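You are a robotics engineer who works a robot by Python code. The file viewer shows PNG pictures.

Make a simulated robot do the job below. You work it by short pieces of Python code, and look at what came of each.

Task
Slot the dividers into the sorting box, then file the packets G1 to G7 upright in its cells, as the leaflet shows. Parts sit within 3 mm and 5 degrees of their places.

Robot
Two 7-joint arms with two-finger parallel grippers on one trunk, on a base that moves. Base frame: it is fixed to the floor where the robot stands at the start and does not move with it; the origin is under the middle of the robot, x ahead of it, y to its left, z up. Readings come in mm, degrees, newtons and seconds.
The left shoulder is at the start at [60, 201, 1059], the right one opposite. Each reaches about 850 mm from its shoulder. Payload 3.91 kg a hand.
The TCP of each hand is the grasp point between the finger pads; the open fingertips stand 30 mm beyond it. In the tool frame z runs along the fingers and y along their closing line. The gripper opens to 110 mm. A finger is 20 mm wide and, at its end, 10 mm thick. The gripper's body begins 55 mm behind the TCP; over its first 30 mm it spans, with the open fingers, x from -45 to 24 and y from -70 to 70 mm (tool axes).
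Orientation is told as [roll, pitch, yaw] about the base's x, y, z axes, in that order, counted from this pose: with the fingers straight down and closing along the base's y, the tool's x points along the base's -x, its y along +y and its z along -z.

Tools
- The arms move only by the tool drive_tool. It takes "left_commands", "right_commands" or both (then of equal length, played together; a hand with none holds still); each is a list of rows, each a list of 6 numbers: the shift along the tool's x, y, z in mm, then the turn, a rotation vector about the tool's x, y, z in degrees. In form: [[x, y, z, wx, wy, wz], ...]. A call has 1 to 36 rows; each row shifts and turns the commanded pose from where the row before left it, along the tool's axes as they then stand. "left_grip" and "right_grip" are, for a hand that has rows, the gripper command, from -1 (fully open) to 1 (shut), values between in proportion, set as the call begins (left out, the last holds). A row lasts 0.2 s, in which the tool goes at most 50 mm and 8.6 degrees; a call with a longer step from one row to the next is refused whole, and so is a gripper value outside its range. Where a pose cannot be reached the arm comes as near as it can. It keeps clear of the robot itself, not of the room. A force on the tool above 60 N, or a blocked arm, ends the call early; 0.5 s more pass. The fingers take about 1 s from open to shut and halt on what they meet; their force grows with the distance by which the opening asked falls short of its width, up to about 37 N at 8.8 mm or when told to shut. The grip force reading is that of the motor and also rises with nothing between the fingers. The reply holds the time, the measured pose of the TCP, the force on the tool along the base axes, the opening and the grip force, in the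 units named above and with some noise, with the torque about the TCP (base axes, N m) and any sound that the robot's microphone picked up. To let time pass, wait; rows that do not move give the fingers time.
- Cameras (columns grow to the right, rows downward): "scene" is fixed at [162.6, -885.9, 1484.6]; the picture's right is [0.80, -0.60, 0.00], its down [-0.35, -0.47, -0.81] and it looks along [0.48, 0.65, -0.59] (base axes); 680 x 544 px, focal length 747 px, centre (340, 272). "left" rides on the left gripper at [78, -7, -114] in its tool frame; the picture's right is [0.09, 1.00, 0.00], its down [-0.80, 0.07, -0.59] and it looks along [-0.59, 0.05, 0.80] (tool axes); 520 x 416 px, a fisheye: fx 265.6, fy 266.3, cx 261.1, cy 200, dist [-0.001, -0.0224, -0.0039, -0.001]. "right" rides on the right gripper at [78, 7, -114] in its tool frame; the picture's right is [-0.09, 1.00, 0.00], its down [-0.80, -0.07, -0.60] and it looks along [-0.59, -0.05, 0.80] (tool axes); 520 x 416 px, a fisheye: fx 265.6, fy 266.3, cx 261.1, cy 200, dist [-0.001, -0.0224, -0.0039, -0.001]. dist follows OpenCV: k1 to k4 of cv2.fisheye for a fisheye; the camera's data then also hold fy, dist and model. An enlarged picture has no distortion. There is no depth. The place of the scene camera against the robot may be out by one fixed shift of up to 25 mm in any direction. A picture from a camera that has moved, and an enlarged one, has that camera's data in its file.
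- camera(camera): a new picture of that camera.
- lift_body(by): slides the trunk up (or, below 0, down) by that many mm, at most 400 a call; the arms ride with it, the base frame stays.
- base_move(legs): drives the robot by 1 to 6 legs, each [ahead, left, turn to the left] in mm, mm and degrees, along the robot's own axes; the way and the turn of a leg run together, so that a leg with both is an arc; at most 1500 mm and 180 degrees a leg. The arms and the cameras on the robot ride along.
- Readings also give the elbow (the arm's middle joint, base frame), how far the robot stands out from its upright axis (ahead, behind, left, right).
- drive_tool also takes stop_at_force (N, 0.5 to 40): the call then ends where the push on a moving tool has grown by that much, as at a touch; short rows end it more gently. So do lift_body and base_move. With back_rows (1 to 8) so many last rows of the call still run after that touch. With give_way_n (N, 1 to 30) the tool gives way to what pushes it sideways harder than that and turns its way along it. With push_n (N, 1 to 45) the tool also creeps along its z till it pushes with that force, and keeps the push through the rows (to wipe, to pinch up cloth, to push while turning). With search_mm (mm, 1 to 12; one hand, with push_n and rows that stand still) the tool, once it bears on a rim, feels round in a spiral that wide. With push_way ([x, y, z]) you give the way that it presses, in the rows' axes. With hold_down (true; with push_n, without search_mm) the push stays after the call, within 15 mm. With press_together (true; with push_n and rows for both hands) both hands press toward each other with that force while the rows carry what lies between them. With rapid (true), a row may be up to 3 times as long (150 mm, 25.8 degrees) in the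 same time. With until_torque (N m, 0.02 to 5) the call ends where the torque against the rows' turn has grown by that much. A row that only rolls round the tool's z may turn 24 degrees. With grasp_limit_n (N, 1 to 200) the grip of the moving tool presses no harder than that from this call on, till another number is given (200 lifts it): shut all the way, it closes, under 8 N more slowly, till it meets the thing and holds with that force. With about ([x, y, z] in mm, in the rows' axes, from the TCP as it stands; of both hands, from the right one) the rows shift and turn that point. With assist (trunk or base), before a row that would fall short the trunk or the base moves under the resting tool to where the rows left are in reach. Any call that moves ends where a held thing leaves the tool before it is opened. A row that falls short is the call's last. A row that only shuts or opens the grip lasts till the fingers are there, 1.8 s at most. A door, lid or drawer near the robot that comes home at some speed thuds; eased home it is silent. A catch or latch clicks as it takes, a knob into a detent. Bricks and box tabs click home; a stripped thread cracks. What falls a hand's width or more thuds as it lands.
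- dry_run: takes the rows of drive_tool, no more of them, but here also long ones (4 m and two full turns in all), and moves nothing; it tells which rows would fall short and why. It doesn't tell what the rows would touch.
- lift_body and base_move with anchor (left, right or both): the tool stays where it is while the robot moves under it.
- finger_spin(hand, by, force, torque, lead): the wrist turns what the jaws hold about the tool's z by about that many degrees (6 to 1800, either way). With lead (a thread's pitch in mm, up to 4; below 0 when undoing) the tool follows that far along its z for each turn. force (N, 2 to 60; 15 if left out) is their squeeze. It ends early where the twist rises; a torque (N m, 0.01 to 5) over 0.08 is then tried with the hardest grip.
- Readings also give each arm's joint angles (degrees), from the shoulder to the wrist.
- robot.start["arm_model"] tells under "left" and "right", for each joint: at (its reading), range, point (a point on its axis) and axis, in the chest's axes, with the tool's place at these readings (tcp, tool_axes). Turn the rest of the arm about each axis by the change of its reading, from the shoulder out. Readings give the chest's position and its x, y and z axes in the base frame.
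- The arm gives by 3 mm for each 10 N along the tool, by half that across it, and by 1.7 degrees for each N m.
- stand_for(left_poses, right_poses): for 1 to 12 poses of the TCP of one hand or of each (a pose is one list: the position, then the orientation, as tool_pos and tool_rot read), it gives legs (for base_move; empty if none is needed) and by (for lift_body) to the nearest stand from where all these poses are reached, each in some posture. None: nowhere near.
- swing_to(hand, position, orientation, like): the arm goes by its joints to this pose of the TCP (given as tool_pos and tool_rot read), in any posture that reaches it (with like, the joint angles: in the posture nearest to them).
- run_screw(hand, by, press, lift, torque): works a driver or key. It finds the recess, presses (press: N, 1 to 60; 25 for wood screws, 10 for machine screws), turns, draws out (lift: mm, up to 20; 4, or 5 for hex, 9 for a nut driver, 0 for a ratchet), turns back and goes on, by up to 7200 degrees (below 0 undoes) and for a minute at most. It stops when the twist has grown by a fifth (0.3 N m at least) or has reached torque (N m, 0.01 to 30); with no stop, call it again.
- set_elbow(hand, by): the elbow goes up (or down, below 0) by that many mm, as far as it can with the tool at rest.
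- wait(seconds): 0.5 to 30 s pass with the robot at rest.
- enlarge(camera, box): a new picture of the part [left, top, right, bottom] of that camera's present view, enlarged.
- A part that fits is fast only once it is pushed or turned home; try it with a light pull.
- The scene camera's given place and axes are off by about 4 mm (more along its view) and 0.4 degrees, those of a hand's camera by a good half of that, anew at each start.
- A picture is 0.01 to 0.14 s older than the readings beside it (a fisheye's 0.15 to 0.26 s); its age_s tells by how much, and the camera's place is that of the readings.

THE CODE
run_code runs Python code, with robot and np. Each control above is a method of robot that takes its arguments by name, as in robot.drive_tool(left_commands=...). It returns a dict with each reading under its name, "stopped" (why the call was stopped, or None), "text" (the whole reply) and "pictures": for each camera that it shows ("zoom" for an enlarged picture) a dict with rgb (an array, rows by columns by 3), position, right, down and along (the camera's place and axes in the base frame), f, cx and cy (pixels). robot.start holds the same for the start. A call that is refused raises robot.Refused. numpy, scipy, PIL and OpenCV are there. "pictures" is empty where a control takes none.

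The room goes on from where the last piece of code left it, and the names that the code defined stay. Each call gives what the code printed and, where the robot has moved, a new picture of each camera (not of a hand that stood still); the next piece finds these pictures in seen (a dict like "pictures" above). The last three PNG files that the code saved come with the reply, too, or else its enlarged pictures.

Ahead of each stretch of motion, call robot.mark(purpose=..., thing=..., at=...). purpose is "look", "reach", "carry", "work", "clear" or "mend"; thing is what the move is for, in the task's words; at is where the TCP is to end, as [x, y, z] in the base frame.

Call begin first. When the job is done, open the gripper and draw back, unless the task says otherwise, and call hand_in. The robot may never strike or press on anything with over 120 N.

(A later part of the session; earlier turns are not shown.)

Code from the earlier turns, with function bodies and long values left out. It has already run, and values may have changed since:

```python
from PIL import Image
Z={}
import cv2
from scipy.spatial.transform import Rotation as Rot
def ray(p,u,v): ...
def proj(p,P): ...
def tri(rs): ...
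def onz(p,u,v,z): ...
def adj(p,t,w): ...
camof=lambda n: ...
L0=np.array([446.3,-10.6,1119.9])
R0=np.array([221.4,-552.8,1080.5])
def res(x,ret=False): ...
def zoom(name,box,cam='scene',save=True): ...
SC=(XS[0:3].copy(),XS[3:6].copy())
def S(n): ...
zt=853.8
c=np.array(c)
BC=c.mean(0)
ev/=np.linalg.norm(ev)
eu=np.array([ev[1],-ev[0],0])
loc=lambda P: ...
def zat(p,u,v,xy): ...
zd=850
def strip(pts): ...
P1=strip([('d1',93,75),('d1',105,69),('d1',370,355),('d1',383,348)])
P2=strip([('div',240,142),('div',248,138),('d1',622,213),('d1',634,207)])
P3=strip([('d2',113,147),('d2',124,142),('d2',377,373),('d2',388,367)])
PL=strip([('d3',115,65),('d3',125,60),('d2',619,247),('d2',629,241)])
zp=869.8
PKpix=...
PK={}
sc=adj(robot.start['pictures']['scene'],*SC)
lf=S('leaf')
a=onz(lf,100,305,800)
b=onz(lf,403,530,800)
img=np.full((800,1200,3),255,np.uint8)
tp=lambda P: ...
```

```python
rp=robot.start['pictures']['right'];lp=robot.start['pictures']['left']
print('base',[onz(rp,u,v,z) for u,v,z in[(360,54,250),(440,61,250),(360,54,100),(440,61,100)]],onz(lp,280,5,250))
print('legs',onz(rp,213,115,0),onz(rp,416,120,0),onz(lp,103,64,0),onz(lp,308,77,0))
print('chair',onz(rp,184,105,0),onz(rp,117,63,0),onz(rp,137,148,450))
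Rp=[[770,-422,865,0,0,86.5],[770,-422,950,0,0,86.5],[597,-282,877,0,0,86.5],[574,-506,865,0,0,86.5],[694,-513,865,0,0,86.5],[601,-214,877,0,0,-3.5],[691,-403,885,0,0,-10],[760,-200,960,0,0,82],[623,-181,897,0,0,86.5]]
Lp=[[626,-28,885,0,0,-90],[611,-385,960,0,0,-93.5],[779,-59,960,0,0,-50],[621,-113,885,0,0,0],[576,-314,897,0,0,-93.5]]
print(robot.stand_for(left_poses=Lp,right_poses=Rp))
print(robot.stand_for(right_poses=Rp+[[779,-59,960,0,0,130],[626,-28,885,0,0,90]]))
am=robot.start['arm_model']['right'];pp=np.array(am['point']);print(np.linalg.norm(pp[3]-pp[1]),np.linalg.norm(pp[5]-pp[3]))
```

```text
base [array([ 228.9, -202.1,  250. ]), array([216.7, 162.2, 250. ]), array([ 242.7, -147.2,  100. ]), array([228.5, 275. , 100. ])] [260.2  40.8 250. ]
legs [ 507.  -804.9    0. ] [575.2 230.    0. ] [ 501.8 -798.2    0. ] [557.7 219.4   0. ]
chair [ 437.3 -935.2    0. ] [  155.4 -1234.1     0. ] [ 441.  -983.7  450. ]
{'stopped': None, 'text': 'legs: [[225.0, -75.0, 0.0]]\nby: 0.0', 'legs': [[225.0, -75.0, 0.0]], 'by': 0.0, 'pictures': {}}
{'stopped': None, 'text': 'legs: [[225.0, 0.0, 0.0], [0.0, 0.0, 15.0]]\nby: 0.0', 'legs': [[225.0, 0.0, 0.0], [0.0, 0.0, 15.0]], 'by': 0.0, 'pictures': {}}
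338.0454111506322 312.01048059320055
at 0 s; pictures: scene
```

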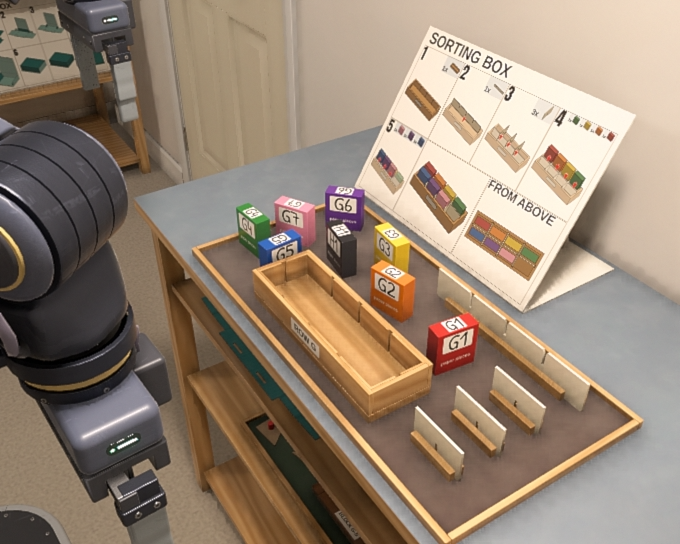

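```python
RZ=np.diag([-1.,1,-1])
def Rm(rot):return Rot.from_euler('xyz',rot,degrees=True).as_matrix()@RZ
ST=dict(robot.start)
def upd(r,show=('right',)):
    ST.update({k:v for k,v in r.items()})
    for h in show:
        print(h,'pos',r.get(h+'_tool_pos'),'rot',r.get(h+'_tool_rot'),'F',r.get(h+'_force'),'T',r.get(h+'_torque'),'open',r.get(h+'_opening'),'grip',r.get(h+'_grip_force'),'t',r.get('time'),'stop',r['stopped'])
    for l in r['text'].split('\n'):
        if not any(l.startswith(k) for k in('time','left_','right_','trunk','robot x','stands','chest')):print('  |',l)
    return r
robot.mark(purpose='reach',thing='long divider',at=[401,-703,1080])
r=upd(robot.base_move(legs=[[180,-150,0]]),('left','right'));print(r['text'])
```

```text
left pos [625.0, -159.1, 1119.4] rot [0.1, 0.2, -0.1] F [-0.6, -0.5, 0.3] T [-0.01, 0.04, -0.03] open 110.2 grip 0.2 t 2.1 stop None
right pos [399.0, -699.7, 1080.2] rot [0.2, 0.1, -0.1] F [0.4, -0.4, 0.6] T [-0.01, 0.06, 0.0] open 110.0 grip 0.0 t 2.1 stop None
time: 2.1
left_tool_pos: [625.0, -159.1, 1119.4]
left_tool_rot: [0.1, 0.2, -0.1]
left_force: [-0.6, -0.5, 0.3]
left_torque: [-0.01, 0.04, -0.03]
left_opening: 110.2
left_grip_force: 0.2
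left_joint angles: [-38.5, 33.7, -2.4, 75.6, -14.8, 83.3, 39.8]
left_elbow: [385.8, 39.2, 1363.3]
right_tool_pos: [399.0, -699.7, 1080.2]
right_tool_rot: [0.2, 0.1, -0.1]
right_force: [0.4, -0.4, 0.6]
right_torque: [-0.01, 0.06, 0.0]
right_opening: 110.0
right_grip_force: 0.0
right_joint angles: [38.4, -2.6, -18.3, 93.0, -12.2, 72.9, -54.8]
right_elbow: [226.6, -458.2, 1379.6]
trunk travel left (down, up): [-503.0, 87.0]
robot x, y, heading: [180.4, -145.0, -0.1]
stands out: [499.0, 287.0, 297.0, 623.0]
chest position: [179.1, -148.9, 1058.2]
chest axes: [[1.0, -0.0014, -0.0015], [0.0014, 1.0, 0.0014], [0.0015, -0.0014, 1.0]]
at 2 s; pictures: scene, right, left
```

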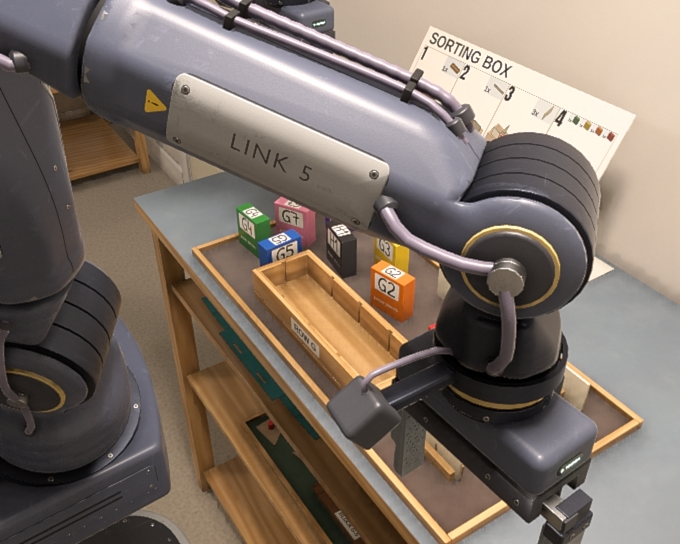

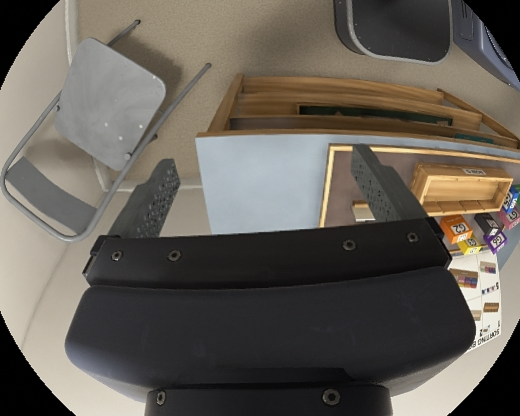

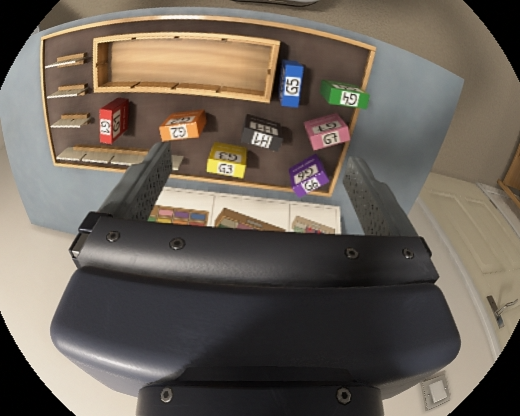

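```python
BYAW=-3.55
def frame(c,yaw):
    R=Rot.from_euler('z',yaw,degrees=True).as_matrix();c=np.array([c[0],c[1],0.])
    return lambda P:np.array(P,float)@R.T+c
def rect(a,b,z):return [[-a,-b,z],[a,-b,z],[a,b,z],[-a,b,z],[-a,-b,z]]
def boxlines(c,yaw,zt=853.8):
    F=frame(c,yaw);L=[F(rect(46.5,143.6,zt)),F(rect(37.7,134.6,zt))]
    for v in(-68,0,68):
        for s_ in(-1,1):L.append(F([[s_*37.7,v-4.2,zt],[s_*40.7,v-4.2,zt],[s_*40.7,v+4.2,zt],[s_*37.7,v+4.2,zt]]))
    for s_ in(-1,1):L.append(F([[-4.2,s_*134.6,zt],[-4.2,s_*137.8,zt],[4.2,s_*137.8,zt],[4.2,s_*134.6,zt]]))
    return L
DV={'L':([769.9,-422.5],137.4),'D1':([573.8,-506.1],40),'D2':([634.1,-509.7],40),'D3':([694,-513.4],40)}
def model():
    L=boxlines(BC,BYAW)
    for k,(c_,h) in DV.items():L.append(frame(c_,BYAW)(rect(1.5,h,850)))
    for k,(m,y,P) in PK.items():L.append(frame(m,y)(rect(29.8,11.7,869.8)))
    return L
def overlay(p,L,name,k=2):
    im=cv2.resize(np.ascontiguousarray(p['rgb']),None,fx=k,fy=k,interpolation=cv2.INTER_CUBIC)
    for l in L:
        l=np.array(l,float);q=np.concatenate([np.linspace(a,b,8) for a,b in zip(l[:-1],l[1:])])
        if (((q-p['position'])@p['along'])<5).any():continue
        uv=(proj(p,q)+0.5)*k-0.5
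        cv2.polylines(im,[(uv*16).astype(np.int32)],False,(0,255,255),1,cv2.LINE_AA,4)
    Image.fromarray(im).save(name+'.png')
zoom('m1',[180,20,310,130],'left',False);zoom('m2',[40,25,170,175],'left',False);zoom('m3',[405,155,520,260],'right',False)
zoom('m4',[270,50,380,200],'left',False);zoom('m5',[150,100,290,190],'left',False);zoom('m6',[85,25,185,105],'left',False)
for n in('m1','m2','m3'):overlay(Z[n],model(),n)
```

```text
at 2 s; pictures: m1.png, m2.png, m3.png
```

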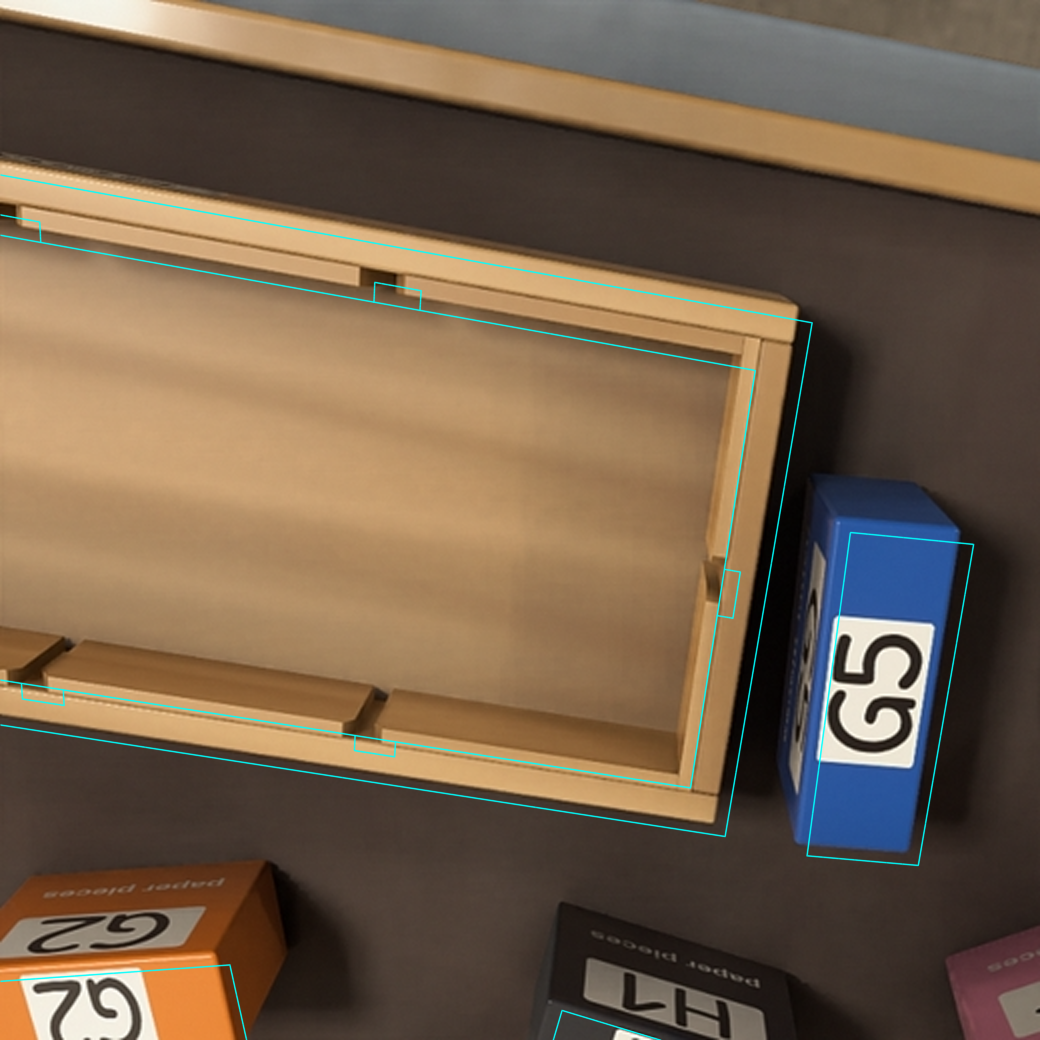

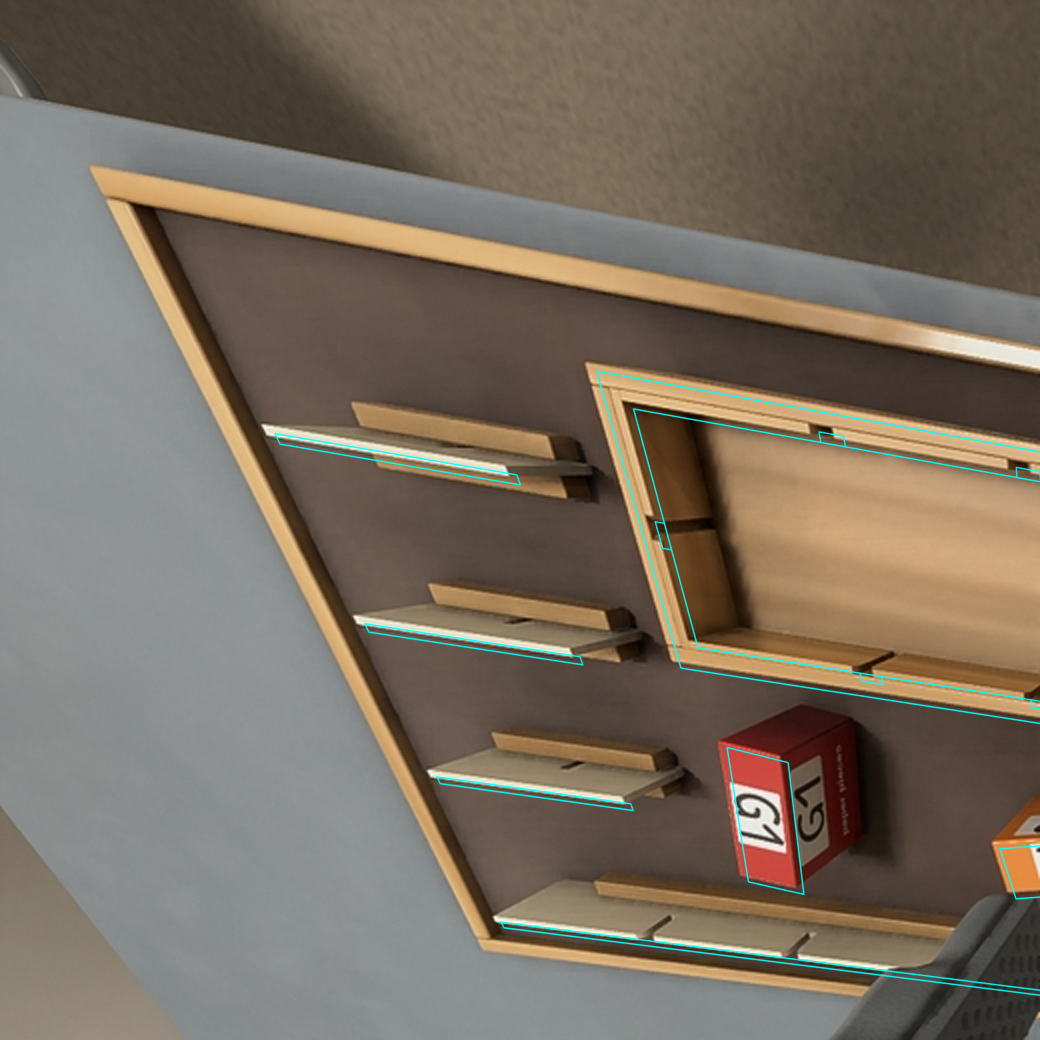

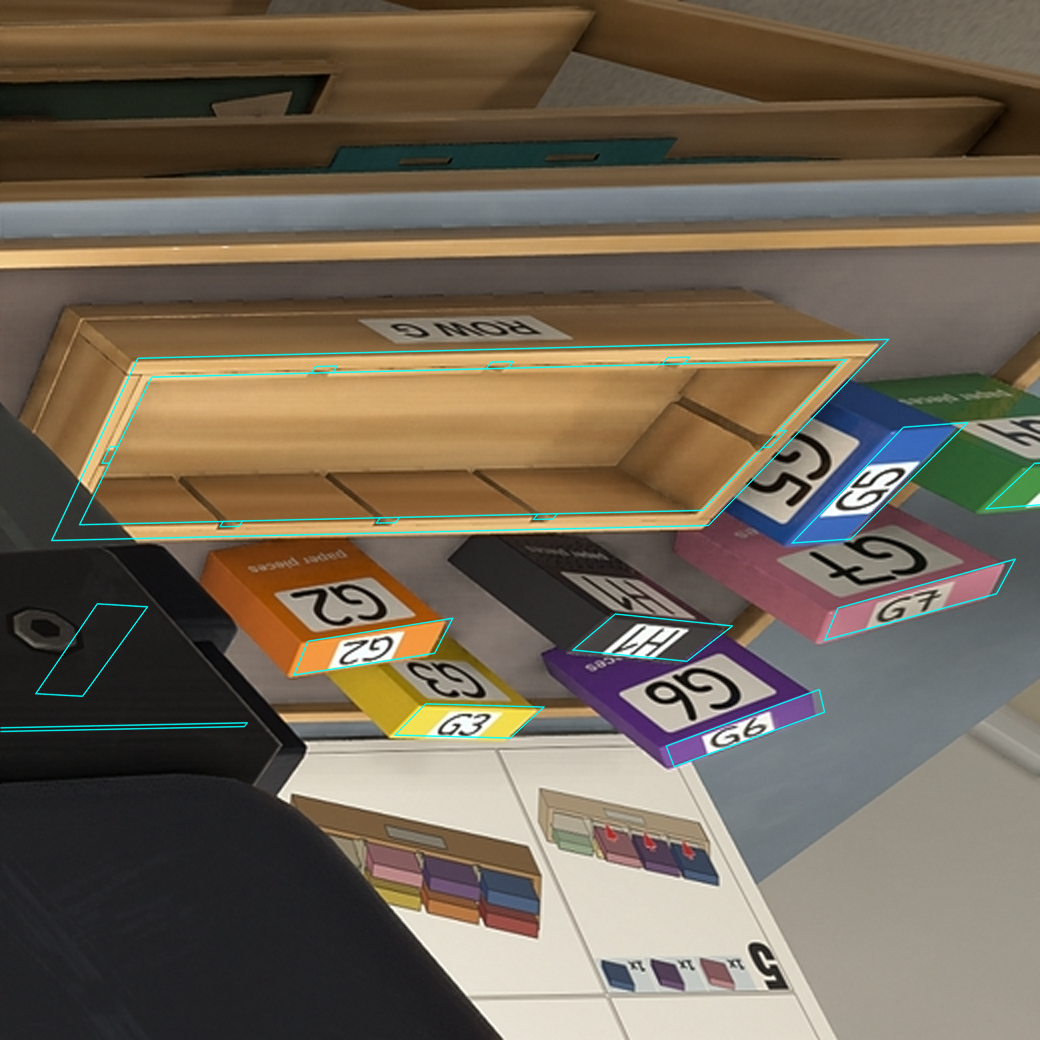

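```python
from scipy.spatial.transform import Slerp
def cur(h):return np.array(ST[h+'_tool_pos'],float),Rm(ST[h+'_tool_rot'])
def G(op):return float(np.clip(1-op/55,-1,1))
def dense(h,wps,rad=25,start=None):
    p0,R0_=start if start is not None else cur(h)
    P=[p0]+[np.array(w[0],float) for w in wps];Rs=[R0_]+[Rm([0,0,w[1]]) if np.isscalar(w[1]) else Rm(w[1]) for w in wps]
    pts=[];par=[]
    n=len(P);Ls=[np.linalg.norm(P[i+1]-P[i])+1e-9 for i in range(n-1)]
    rr=[0]+[min(rad,Ls[i-1]*0.45,Ls[i]*0.45) for i in range(1,n-1)]+[0]
    for i in range(n-1):
        a=rr[i]/Ls[i];b=1-rr[i+1]/Ls[i]
        for t in np.linspace(a,b,40):pts.append(P[i]+t*(P[i+1]-P[i]));par.append(i+(t-a)/(b-a))
        if i<n-2:
            A_=P[i]+b*(P[i+1]-P[i]);B_=P[i+1]+rr[i+1]/Ls[i+1]*(P[i+2]-P[i+1])
            for t in np.linspace(0,1,20)[1:-1]:pts.append((1-t)**2*A_+2*t*(1-t)*P[i+1]+t*t*B_);par.append(i+1)
    return np.array(pts),np.clip(par,0,n-1),Slerp(np.arange(n),Rot.from_matrix(Rs))
def cost(d,v,w):
    pts,par,sl=d;R=sl(par)
    return np.concatenate([[0],np.cumsum(np.maximum(np.linalg.norm(np.diff(pts,axis=0),axis=1)/v,np.degrees((R[:-1].inv()*R[1:]).magnitude())/w)+1e-9)])
def mkrows(d,n,v,w):
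    pts,par,sl=d;s_=cost(d,v,w)
    wt=np.minimum(1,np.minimum(np.arange(n)+1,n-np.arange(n))/2.5);t=np.concatenate([[0],np.cumsum(wt)])/wt.sum()*s_[-1]
    Q=np.stack([np.interp(t,s_,pts[:,i]) for i in range(3)],1);R=sl(np.interp(t,s_,par))
    return [list(map(float,np.concatenate([R[i].inv().apply(Q[i+1]-Q[i]),np.degrees((R[i].inv()*R[i+1]).as_rotvec())]))) for i in range(n)]
def go(v=40,w=8,dry=False,rad=25,still=0,**kw):
    hs=[h for h in('left','right') if h in kw];D={h:dense(h,kw.pop(h),rad) for h in hs}
    cmax=max(cost(D[h],v,w)[-1] for h in hs);n=int(np.ceil(cmax+1.6)) if cmax>0.6 else 1
    a={h+'_commands':mkrows(D[h],n,v,w)+[[0]*6]*still for h in hs}
    if dry:print(n,robot.dry_run(**a)['text']);return
    return upd(robot.drive_tool(**a,**kw),hs)
plan=dict(right=[([768,-424.5,960],86.45),([768,-424.5,905],86.45)],left=[([624,0,1030],-89.4)])
go(dry=True,**plan)
```

```text
15 every row is in reach
at 2 s; pictures: scene
```

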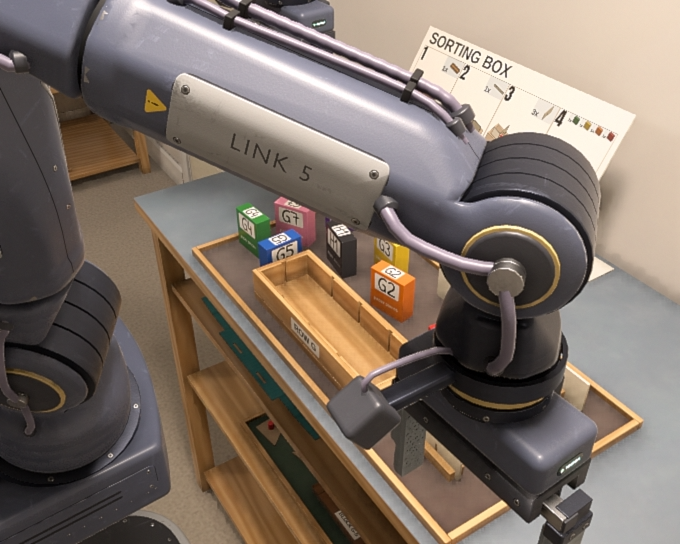

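```python
robot.mark(purpose='reach',thing='long divider',at=[768,-424.5,858])
r=go(right_grip=G(26),**plan);print(r['right_joint angles'],r['left_joint angles'],r['chest position'])
zoom('a1',[190,0,350,200],'right',False);zoom('a2',[0,30,190,230],'right',False);zoom('a3',[160,110,360,250],'left',False)
for n in('a1','a2','a3'):overlay(Z[n],model(),n)
```

```text
left pos [623.7, 1.6, 1031.6] rot [0.1, 0.0, -89.2] F [-0.3, -0.5, 0.8] T [-0.02, 0.02, 0.01] open 110.2 grip 0.0 t 6.0 stop None
right pos [766.9, -424.8, 904.6] rot [0.0, 0.2, 86.4] F [0.1, -0.6, -0.3] T [0.0, 0.02, -0.01] open 25.9 grip 0.0 t 6.0 stop None
  | left joints allow a turn about the tool's z of: [120.0, -310.0]
  | right joints allow a turn about the tool's z of: [290.0, -100.0]
[9.4, 49.0, 6.8, 69.5, -28.7, 63.0, -78.0] [-9.1, 22.9, 9.1, 98.6, -24.8, 67.0, -60.0] [180.5, -146.8, 1058.4]
at 6 s; pictures: scene, right, left, a1.png, a2.png, a3.png
```

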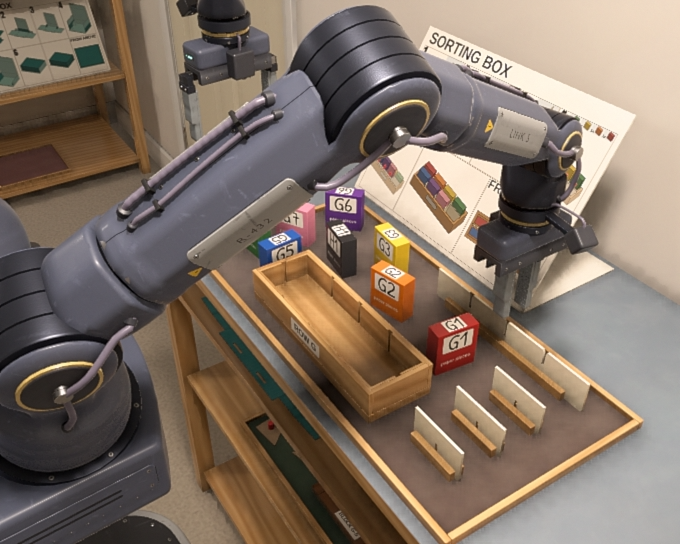

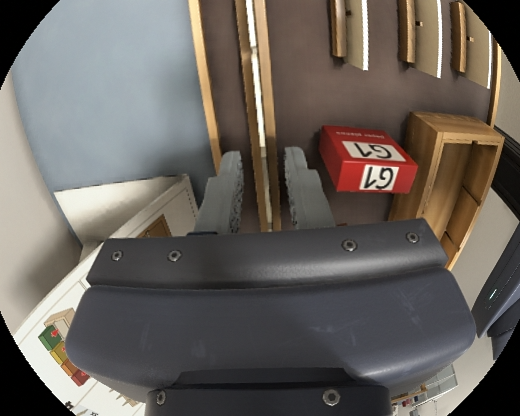

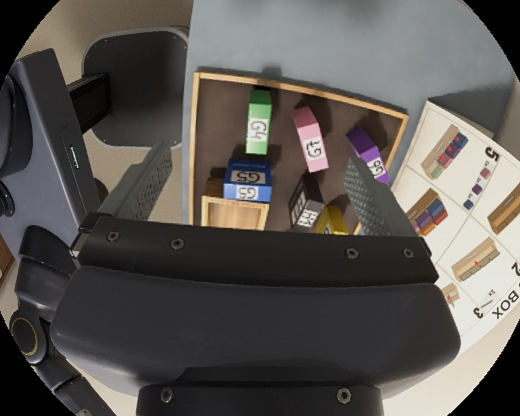

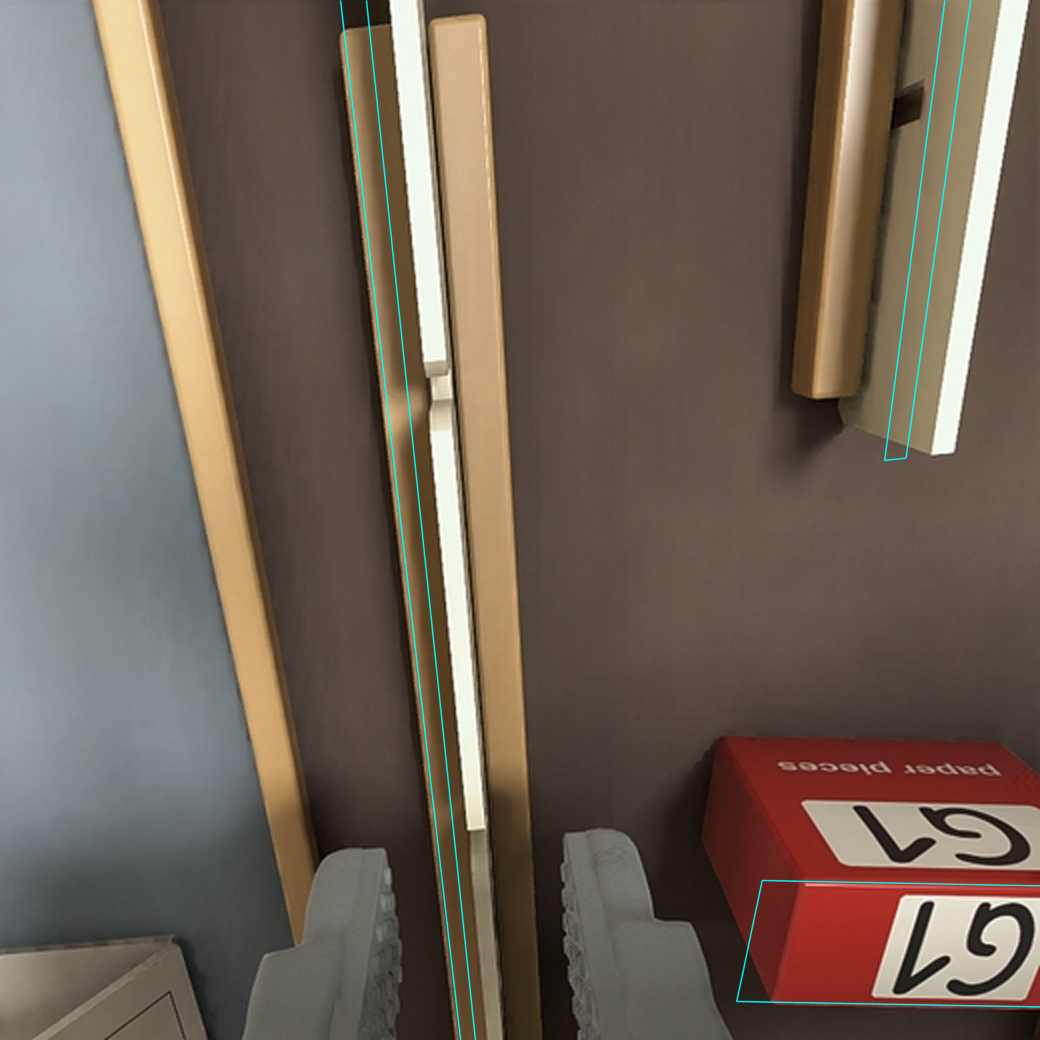

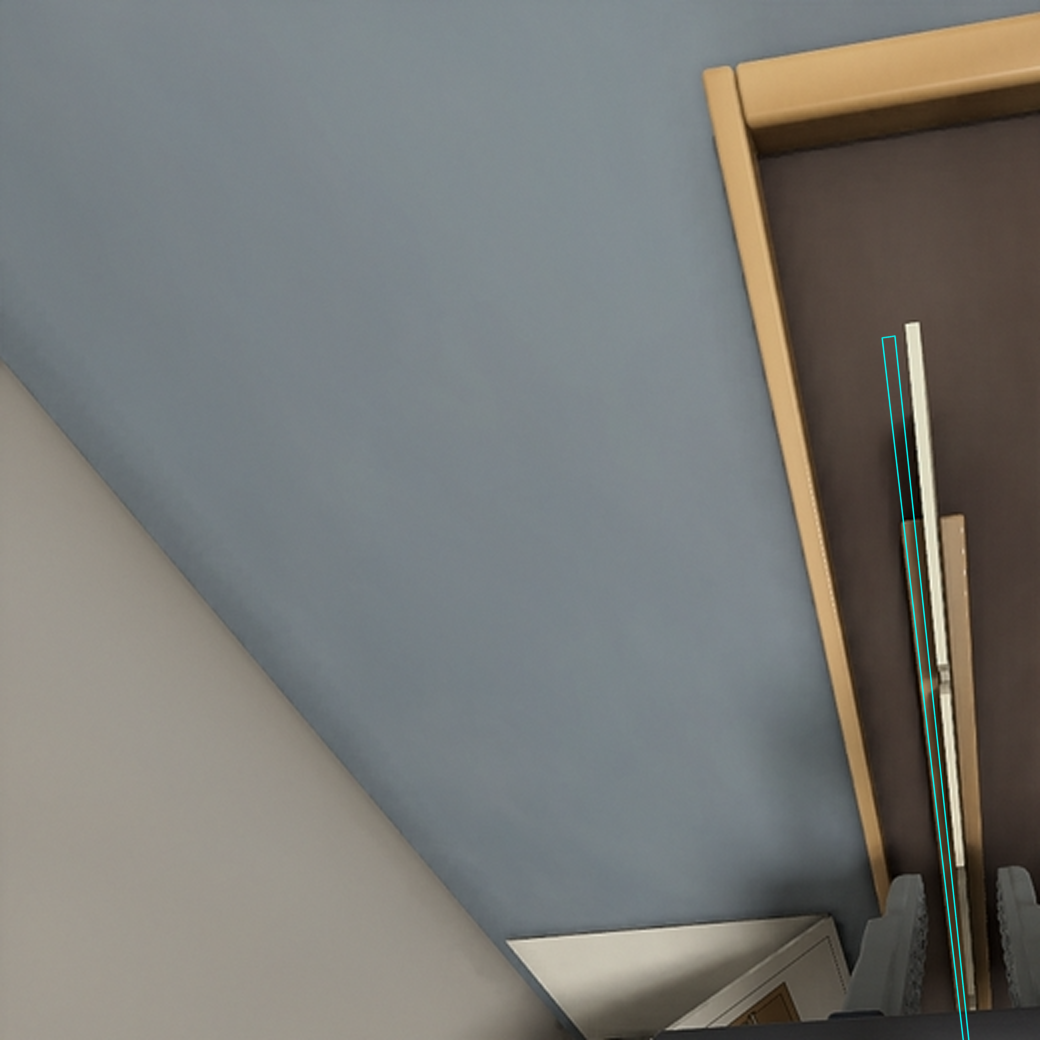

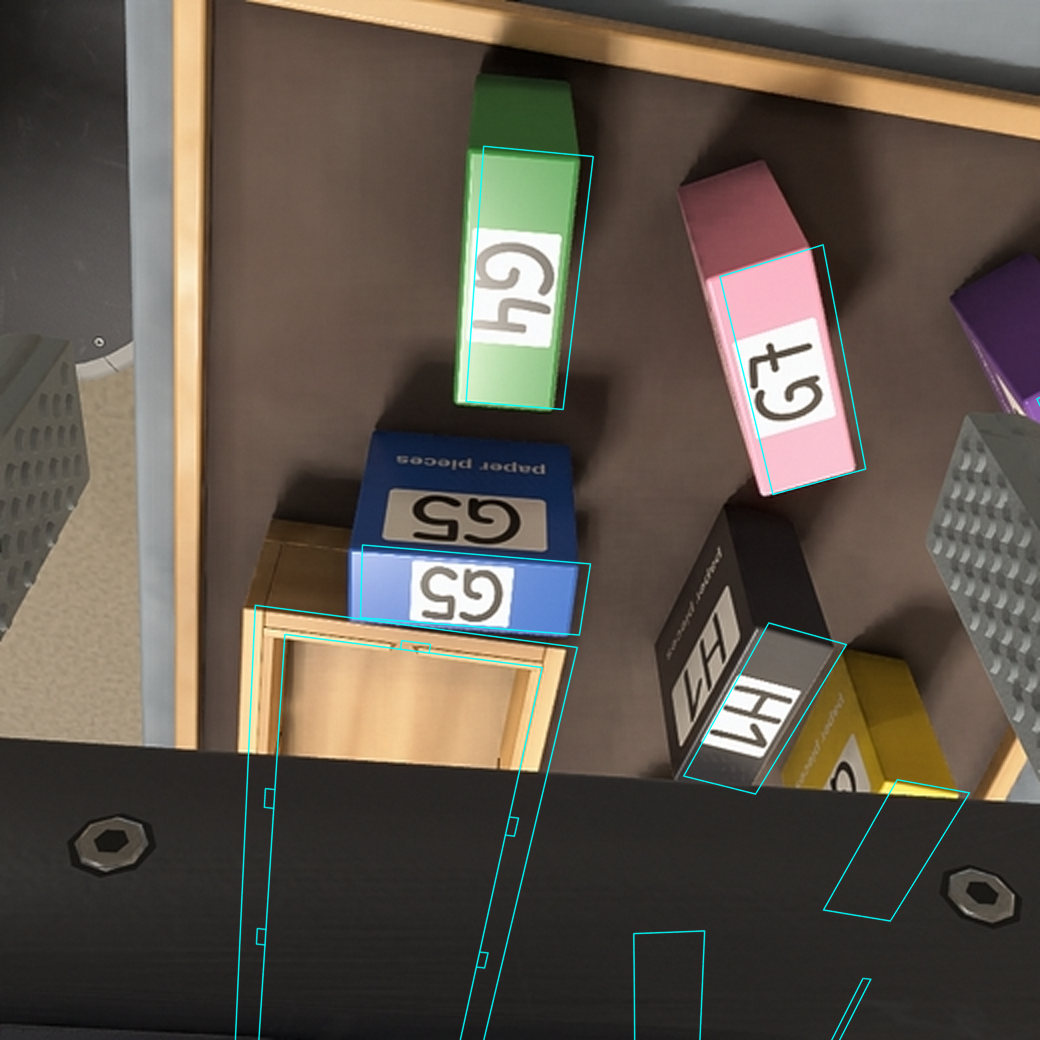

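```python
def o2(n,u,v,z):return onz(Z[n],(u+0.5)/2-0.5,(v+0.5)/2-0.5,z)
def totool(h,P):
    p,R=cur(h);return (np.array(P)-p)@R
print('cam in tool',totool('right',Z['a1']['position']),totool('right',Z['a2']['position']))
zt_=ST['right_tool_pos'][2]-30
print('tips',totool('right',o2('a1',387,848,zt_)),totool('right',o2('a1',564,833,zt_)))
for z in(848,850,852):
    print(z,[o2(n,u,v,z) for n,u,v in[('a2',912,323),('a1',434,361),('a1',443,430),('a1',476,829),('a1',943,454)]])
zoom('a4',[370,80,520,260],'right',False);zoom('a5',[330,0,500,120],'right',False);zoom('a6',[215,135,315,235],'right',False)
for n in('a4','a5','a6'):overlay(Z[n],[],n)
print([Z[n]['position'] for n in('a1','a2','a4','a5','a6')])
```

```text
cam in tool [  79.     8.2 -113.9] [  79.     8.2 -113.9]
tips [ 10.5 -10.2  30. ] [10.6 16.6 30. ]
848 [array([ 755.5, -561.3,  848. ]), array([ 759.9, -494.8,  848. ]), array([ 760. , -486.5,  848. ]), array([ 764.3, -425. ,  848. ]), array([ 689. , -472.7,  848. ])]
850 [array([ 755.5, -560.7,  850. ]), array([ 759.8, -494.9,  850. ]), array([ 759.9, -486.7,  850. ]), array([ 764.1, -425.9,  850. ]), array([ 689.7, -473.1,  850. ])]
852 [array([ 755.5, -560. ,  852. ]), array([ 759.7, -495. ,  852. ]), array([ 759.8, -486.9,  852. ]), array([ 764. , -426.8,  852. ]), array([ 690.5, -473.4,  852. ])]
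[array([ 753.8, -502.7, 1018.8]), array([ 753.8, -502.7, 1018.8]), array([ 753.8, -502.7, 1018.8]), array([ 753.8, -502.7, 1018.8]), array([ 753.8, -502.7, 1018.8])]
at 6 s; pictures: a4.png, a5.png, a6.png
```

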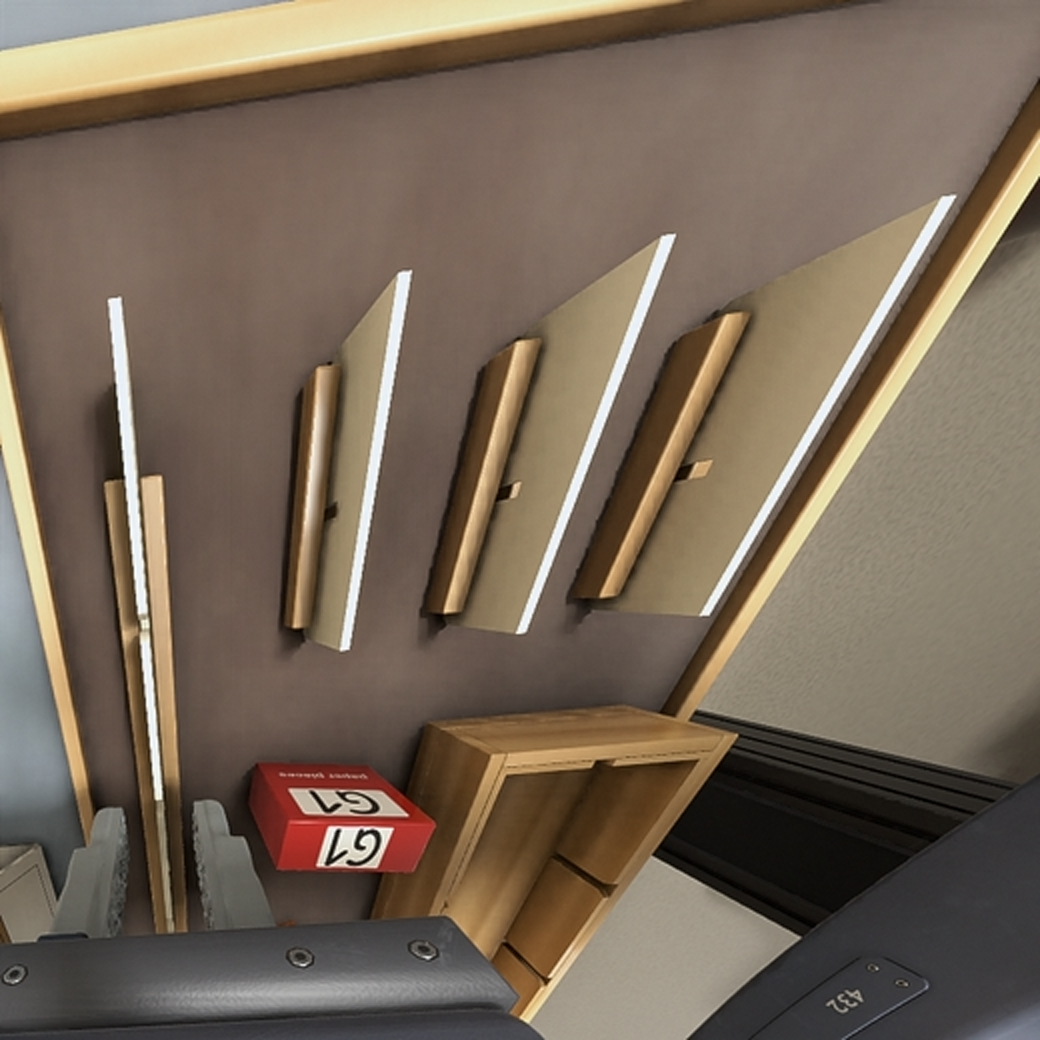

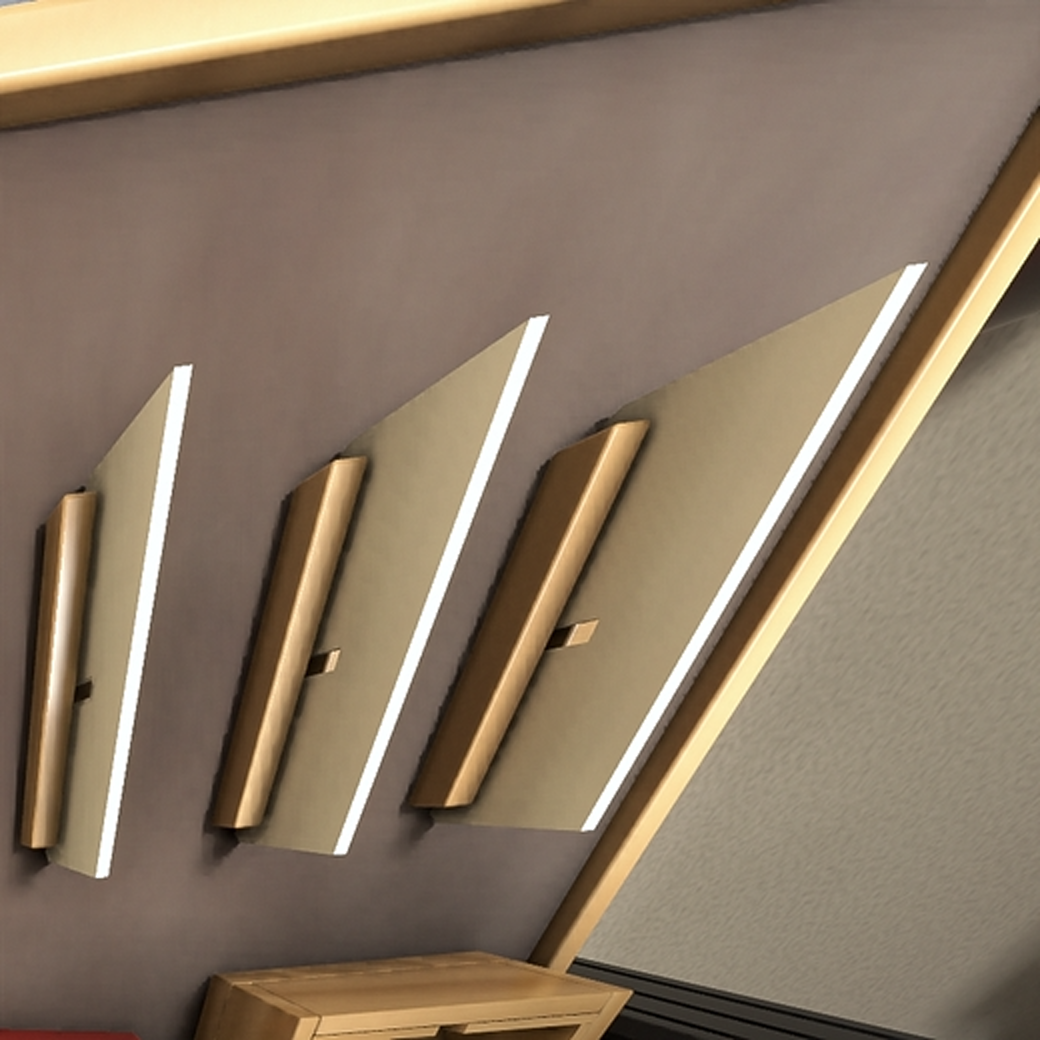

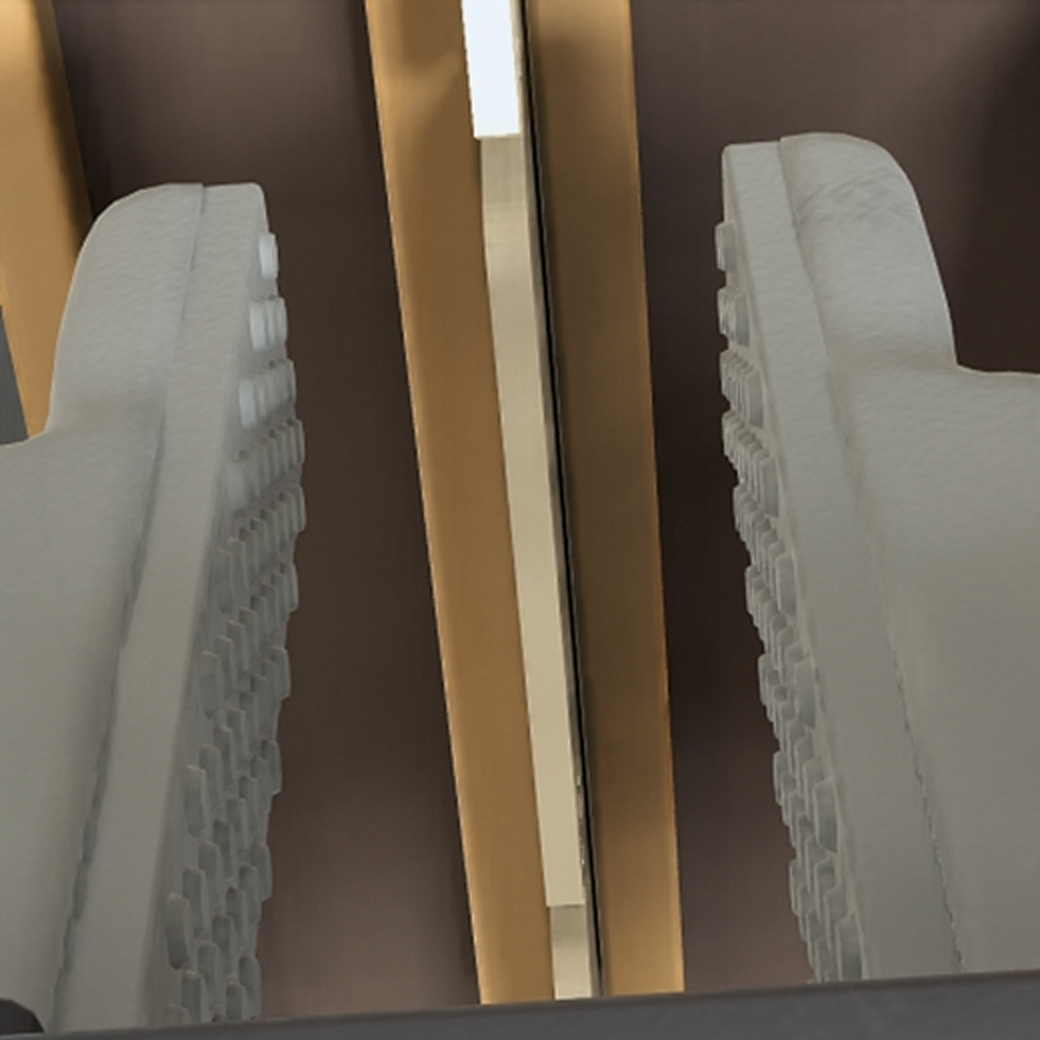

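```python
np.set_printoptions(precision=2)
for i in range(3):
    r=robot.camera(camera='right');p=r['pictures']['right'];print(r['text'][:300],p['position'],np.array(p['right'])*100,np.array(p['along'])*100)
print(seen['right']['position'],Z['m3']['position'],Z['m1']['position'],Z['a3']['position'])
for h,p,pos,rot in[('r',rp,R0,[.1,0,0]),('r',Z['m3'],[399.0,-699.7,1080.2],[.2,.1,-.1]),('r',Z['a1'],[766.9,-424.8,904.6],[0,.2,86.4]),('l',lp,L0,[0,-.1,0]),('l',Z['m1'],[625,-159.1,1119.4],[.1,.2,-.1]),('l',Z['a3'],[623.7,1.6,1031.6],[.1,0,-89.2])]:
    R=Rm(rot);print(h,(p['position']-np.array(pos))@R,100*np.array(p['right'])@R,100*np.array(p['down'])@R,100*np.array(p['along'])@R)
```

```text
taken [ 753.8 -502.7 1018.8] [-98.88  14.9    0.05] [  8.76  58.4  -80.71]
taken [ 753.8 -502.7 1018.8] [-98.88  14.9    0.05] [  8.76  58.4  -80.71]
taken [ 753.8 -502.7 1018.8] [-98.88  14.9    0.05] [  8.76  58.4  -80.71]
[ 753.8 -502.7 1018.8] [ 320.2 -694.8 1194.3] [ 546.7 -166.4 1234.1] [ 615.    78.3 1145. ]
r [  79.      5.6  -113.69] [-8.84 99.61  0.04] [-80.15  -7.09 -59.37] [-59.13  -5.28  80.47]
r [  79.01    5.16 -113.94] [-8.72 99.62 -0.02] [-80.14  -7.03 -59.39] [-59.17  -5.16  80.46]
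r [  78.97    8.18 -113.93] [-8.66 99.62 -0.08] [-80.18  -7.03 -59.34] [-59.12  -5.08  80.5 ]
l [  77.4    -6.5  -114.74] [ 8.87 99.6  -0.27] [-80.29   6.99 -59.19] [-58.94   5.46  80.6 ]
l [  78.69   -7.24 -114.44] [ 8.87 99.61 -0.08] [-80.04   7.08 -59.51] [-59.27   5.34  80.36]
l [  76.81   -7.43 -113.41] [ 8.81 99.61 -0.02] [-80.12   7.08 -59.43] [-59.19   5.25  80.43]
at 6 s; pictures: none, as the robot has not moved
```

```python
def orth(M):
    U,_,V=np.linalg.svd(M);return U@V
MA={'right':orth(np.array([[-.0877,.9961,0],[-.8015,-.0705,-.5937],[-.5914,-.0521,.8047]]).T),'left':orth(np.array([[.0877,.9961,0],[-.8015,.0705,-.5937],[-.5914,.0521,.8047]]).T)}
MP={'right':np.array([78,6.9,-114.]),'left':np.array([78,-6.9,-114.])}
MD={'right':np.array([0.3,-1.9,0]),'left':np.zeros(3)}
def tcpof(p,h):
    R=orth(np.stack([p['right'],p['down'],p['along']],1))@MA[h].T
    return np.array(p['position'])-R@MP[h],R
def eul(R):return Rot.from_matrix(R@RZ).as_euler('xyz',degrees=True)
def H(n,h='right'):
    p=dict(Z[n]);t,R=tcpof(p,h);p['position']=p['position']+R@MD[h];return p
def o2(n,u,v,z,h='right'):return onz(H(n,h),(u+0.5)/2-0.5,(v+0.5)/2-0.5,z)
t,R=tcpof(Z['a6'],'right');print(t,eul(R))
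print('tips',(o2('a6',262,184,t[2]-30)-t)@R,(o2('a6',722,145,t[2]-30)-t)@R)
for z in(850,851,852):
    print('z',z)
    for a,b in[((183,365),(102,877)),((539,316),(340,854)),((917,264),(588,830))]:
        a=o2('a5',*a,z);b=o2('a5',*b,z);d=b-a;print((a+b)/2,np.linalg.norm(d).round(2),np.degrees(np.arctan2(-d[0],d[1])).round(2))
    print([o2(n,u,v,z) for n,u,v in[('a2',912,323),('a1',434,361),('a1',443,430),('a6',497,135)]])
    a=o2('a4',491,754,z+3.8);b=o2('a4',740,735,z+3.8);print('box',a,b,np.linalg.norm(a-b))
zoom('s1',[470,250,584,341],save=False)
tp_=[t+R@np.array(x) for x in[[-10,13,30],[10,13,30],[10,23,30],[-10,23,30],[-10,13,30]]]
tq_=[t+R@np.array(x) for x in[[-10,-13,30],[10,-13,30],[10,-23,30],[-10,-23,30],[-10,-13,30]]]
overlay(S('s1'),[tp_,tq_]+model(),'s1')
```

```text
[ 765.37 -425.71  904.49] [ 0.05  0.22 86.46]
tips [  9.67 -13.87  30.03] [ 9.77 13.2  30.05]
z 850
[ 689.22 -514.1   850.  ] 81.05 -3.46
[ 628.64 -510.19  850.  ] 80.92 -3.35
[ 568.15 -506.3   850.  ] 80.77 -3.23
[array([ 757.37, -561.07,  850.  ]), array([ 761.67, -495.31,  850.  ]), array([ 761.79, -487.08,  850.  ]), array([ 765.94, -426.18,  850.  ])]
box [ 630.48 -427.74  853.8 ] [ 536.24 -421.12  853.8 ] 94.47518374215929
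z 851
[ 689.61 -514.03  851.  ] 80.57 -3.46
[ 629.4  -510.15  851.  ] 80.44 -3.35
[ 569.26 -506.28  851.  ] 80.29 -3.23
[array([ 757.36, -560.73,  851.  ]), array([ 761.63, -495.36,  851.  ]), array([ 761.75, -487.18,  851.  ]), array([ 765.88, -426.63,  851.  ])]
box [ 631.24 -428.2   854.8 ] [ 537.57 -421.62  854.8 ] 93.9026050171484
z 852
[ 690.   -513.97  852.  ] 80.09 -3.46
[ 630.15 -510.11  852.  ] 79.96 -3.35
[ 570.37 -506.26  852.  ] 79.81 -3.23
[array([ 757.35, -560.39,  852.  ]), array([ 761.59, -495.4 ,  852.  ]), array([ 761.72, -487.27,  852.  ]), array([ 765.82, -427.09,  852.  ])]
box [ 632.   -428.66  855.8 ] [ 538.9  -422.11  855.8 ] 93.33002629213743
at 6 s; pictures: s1.png
```

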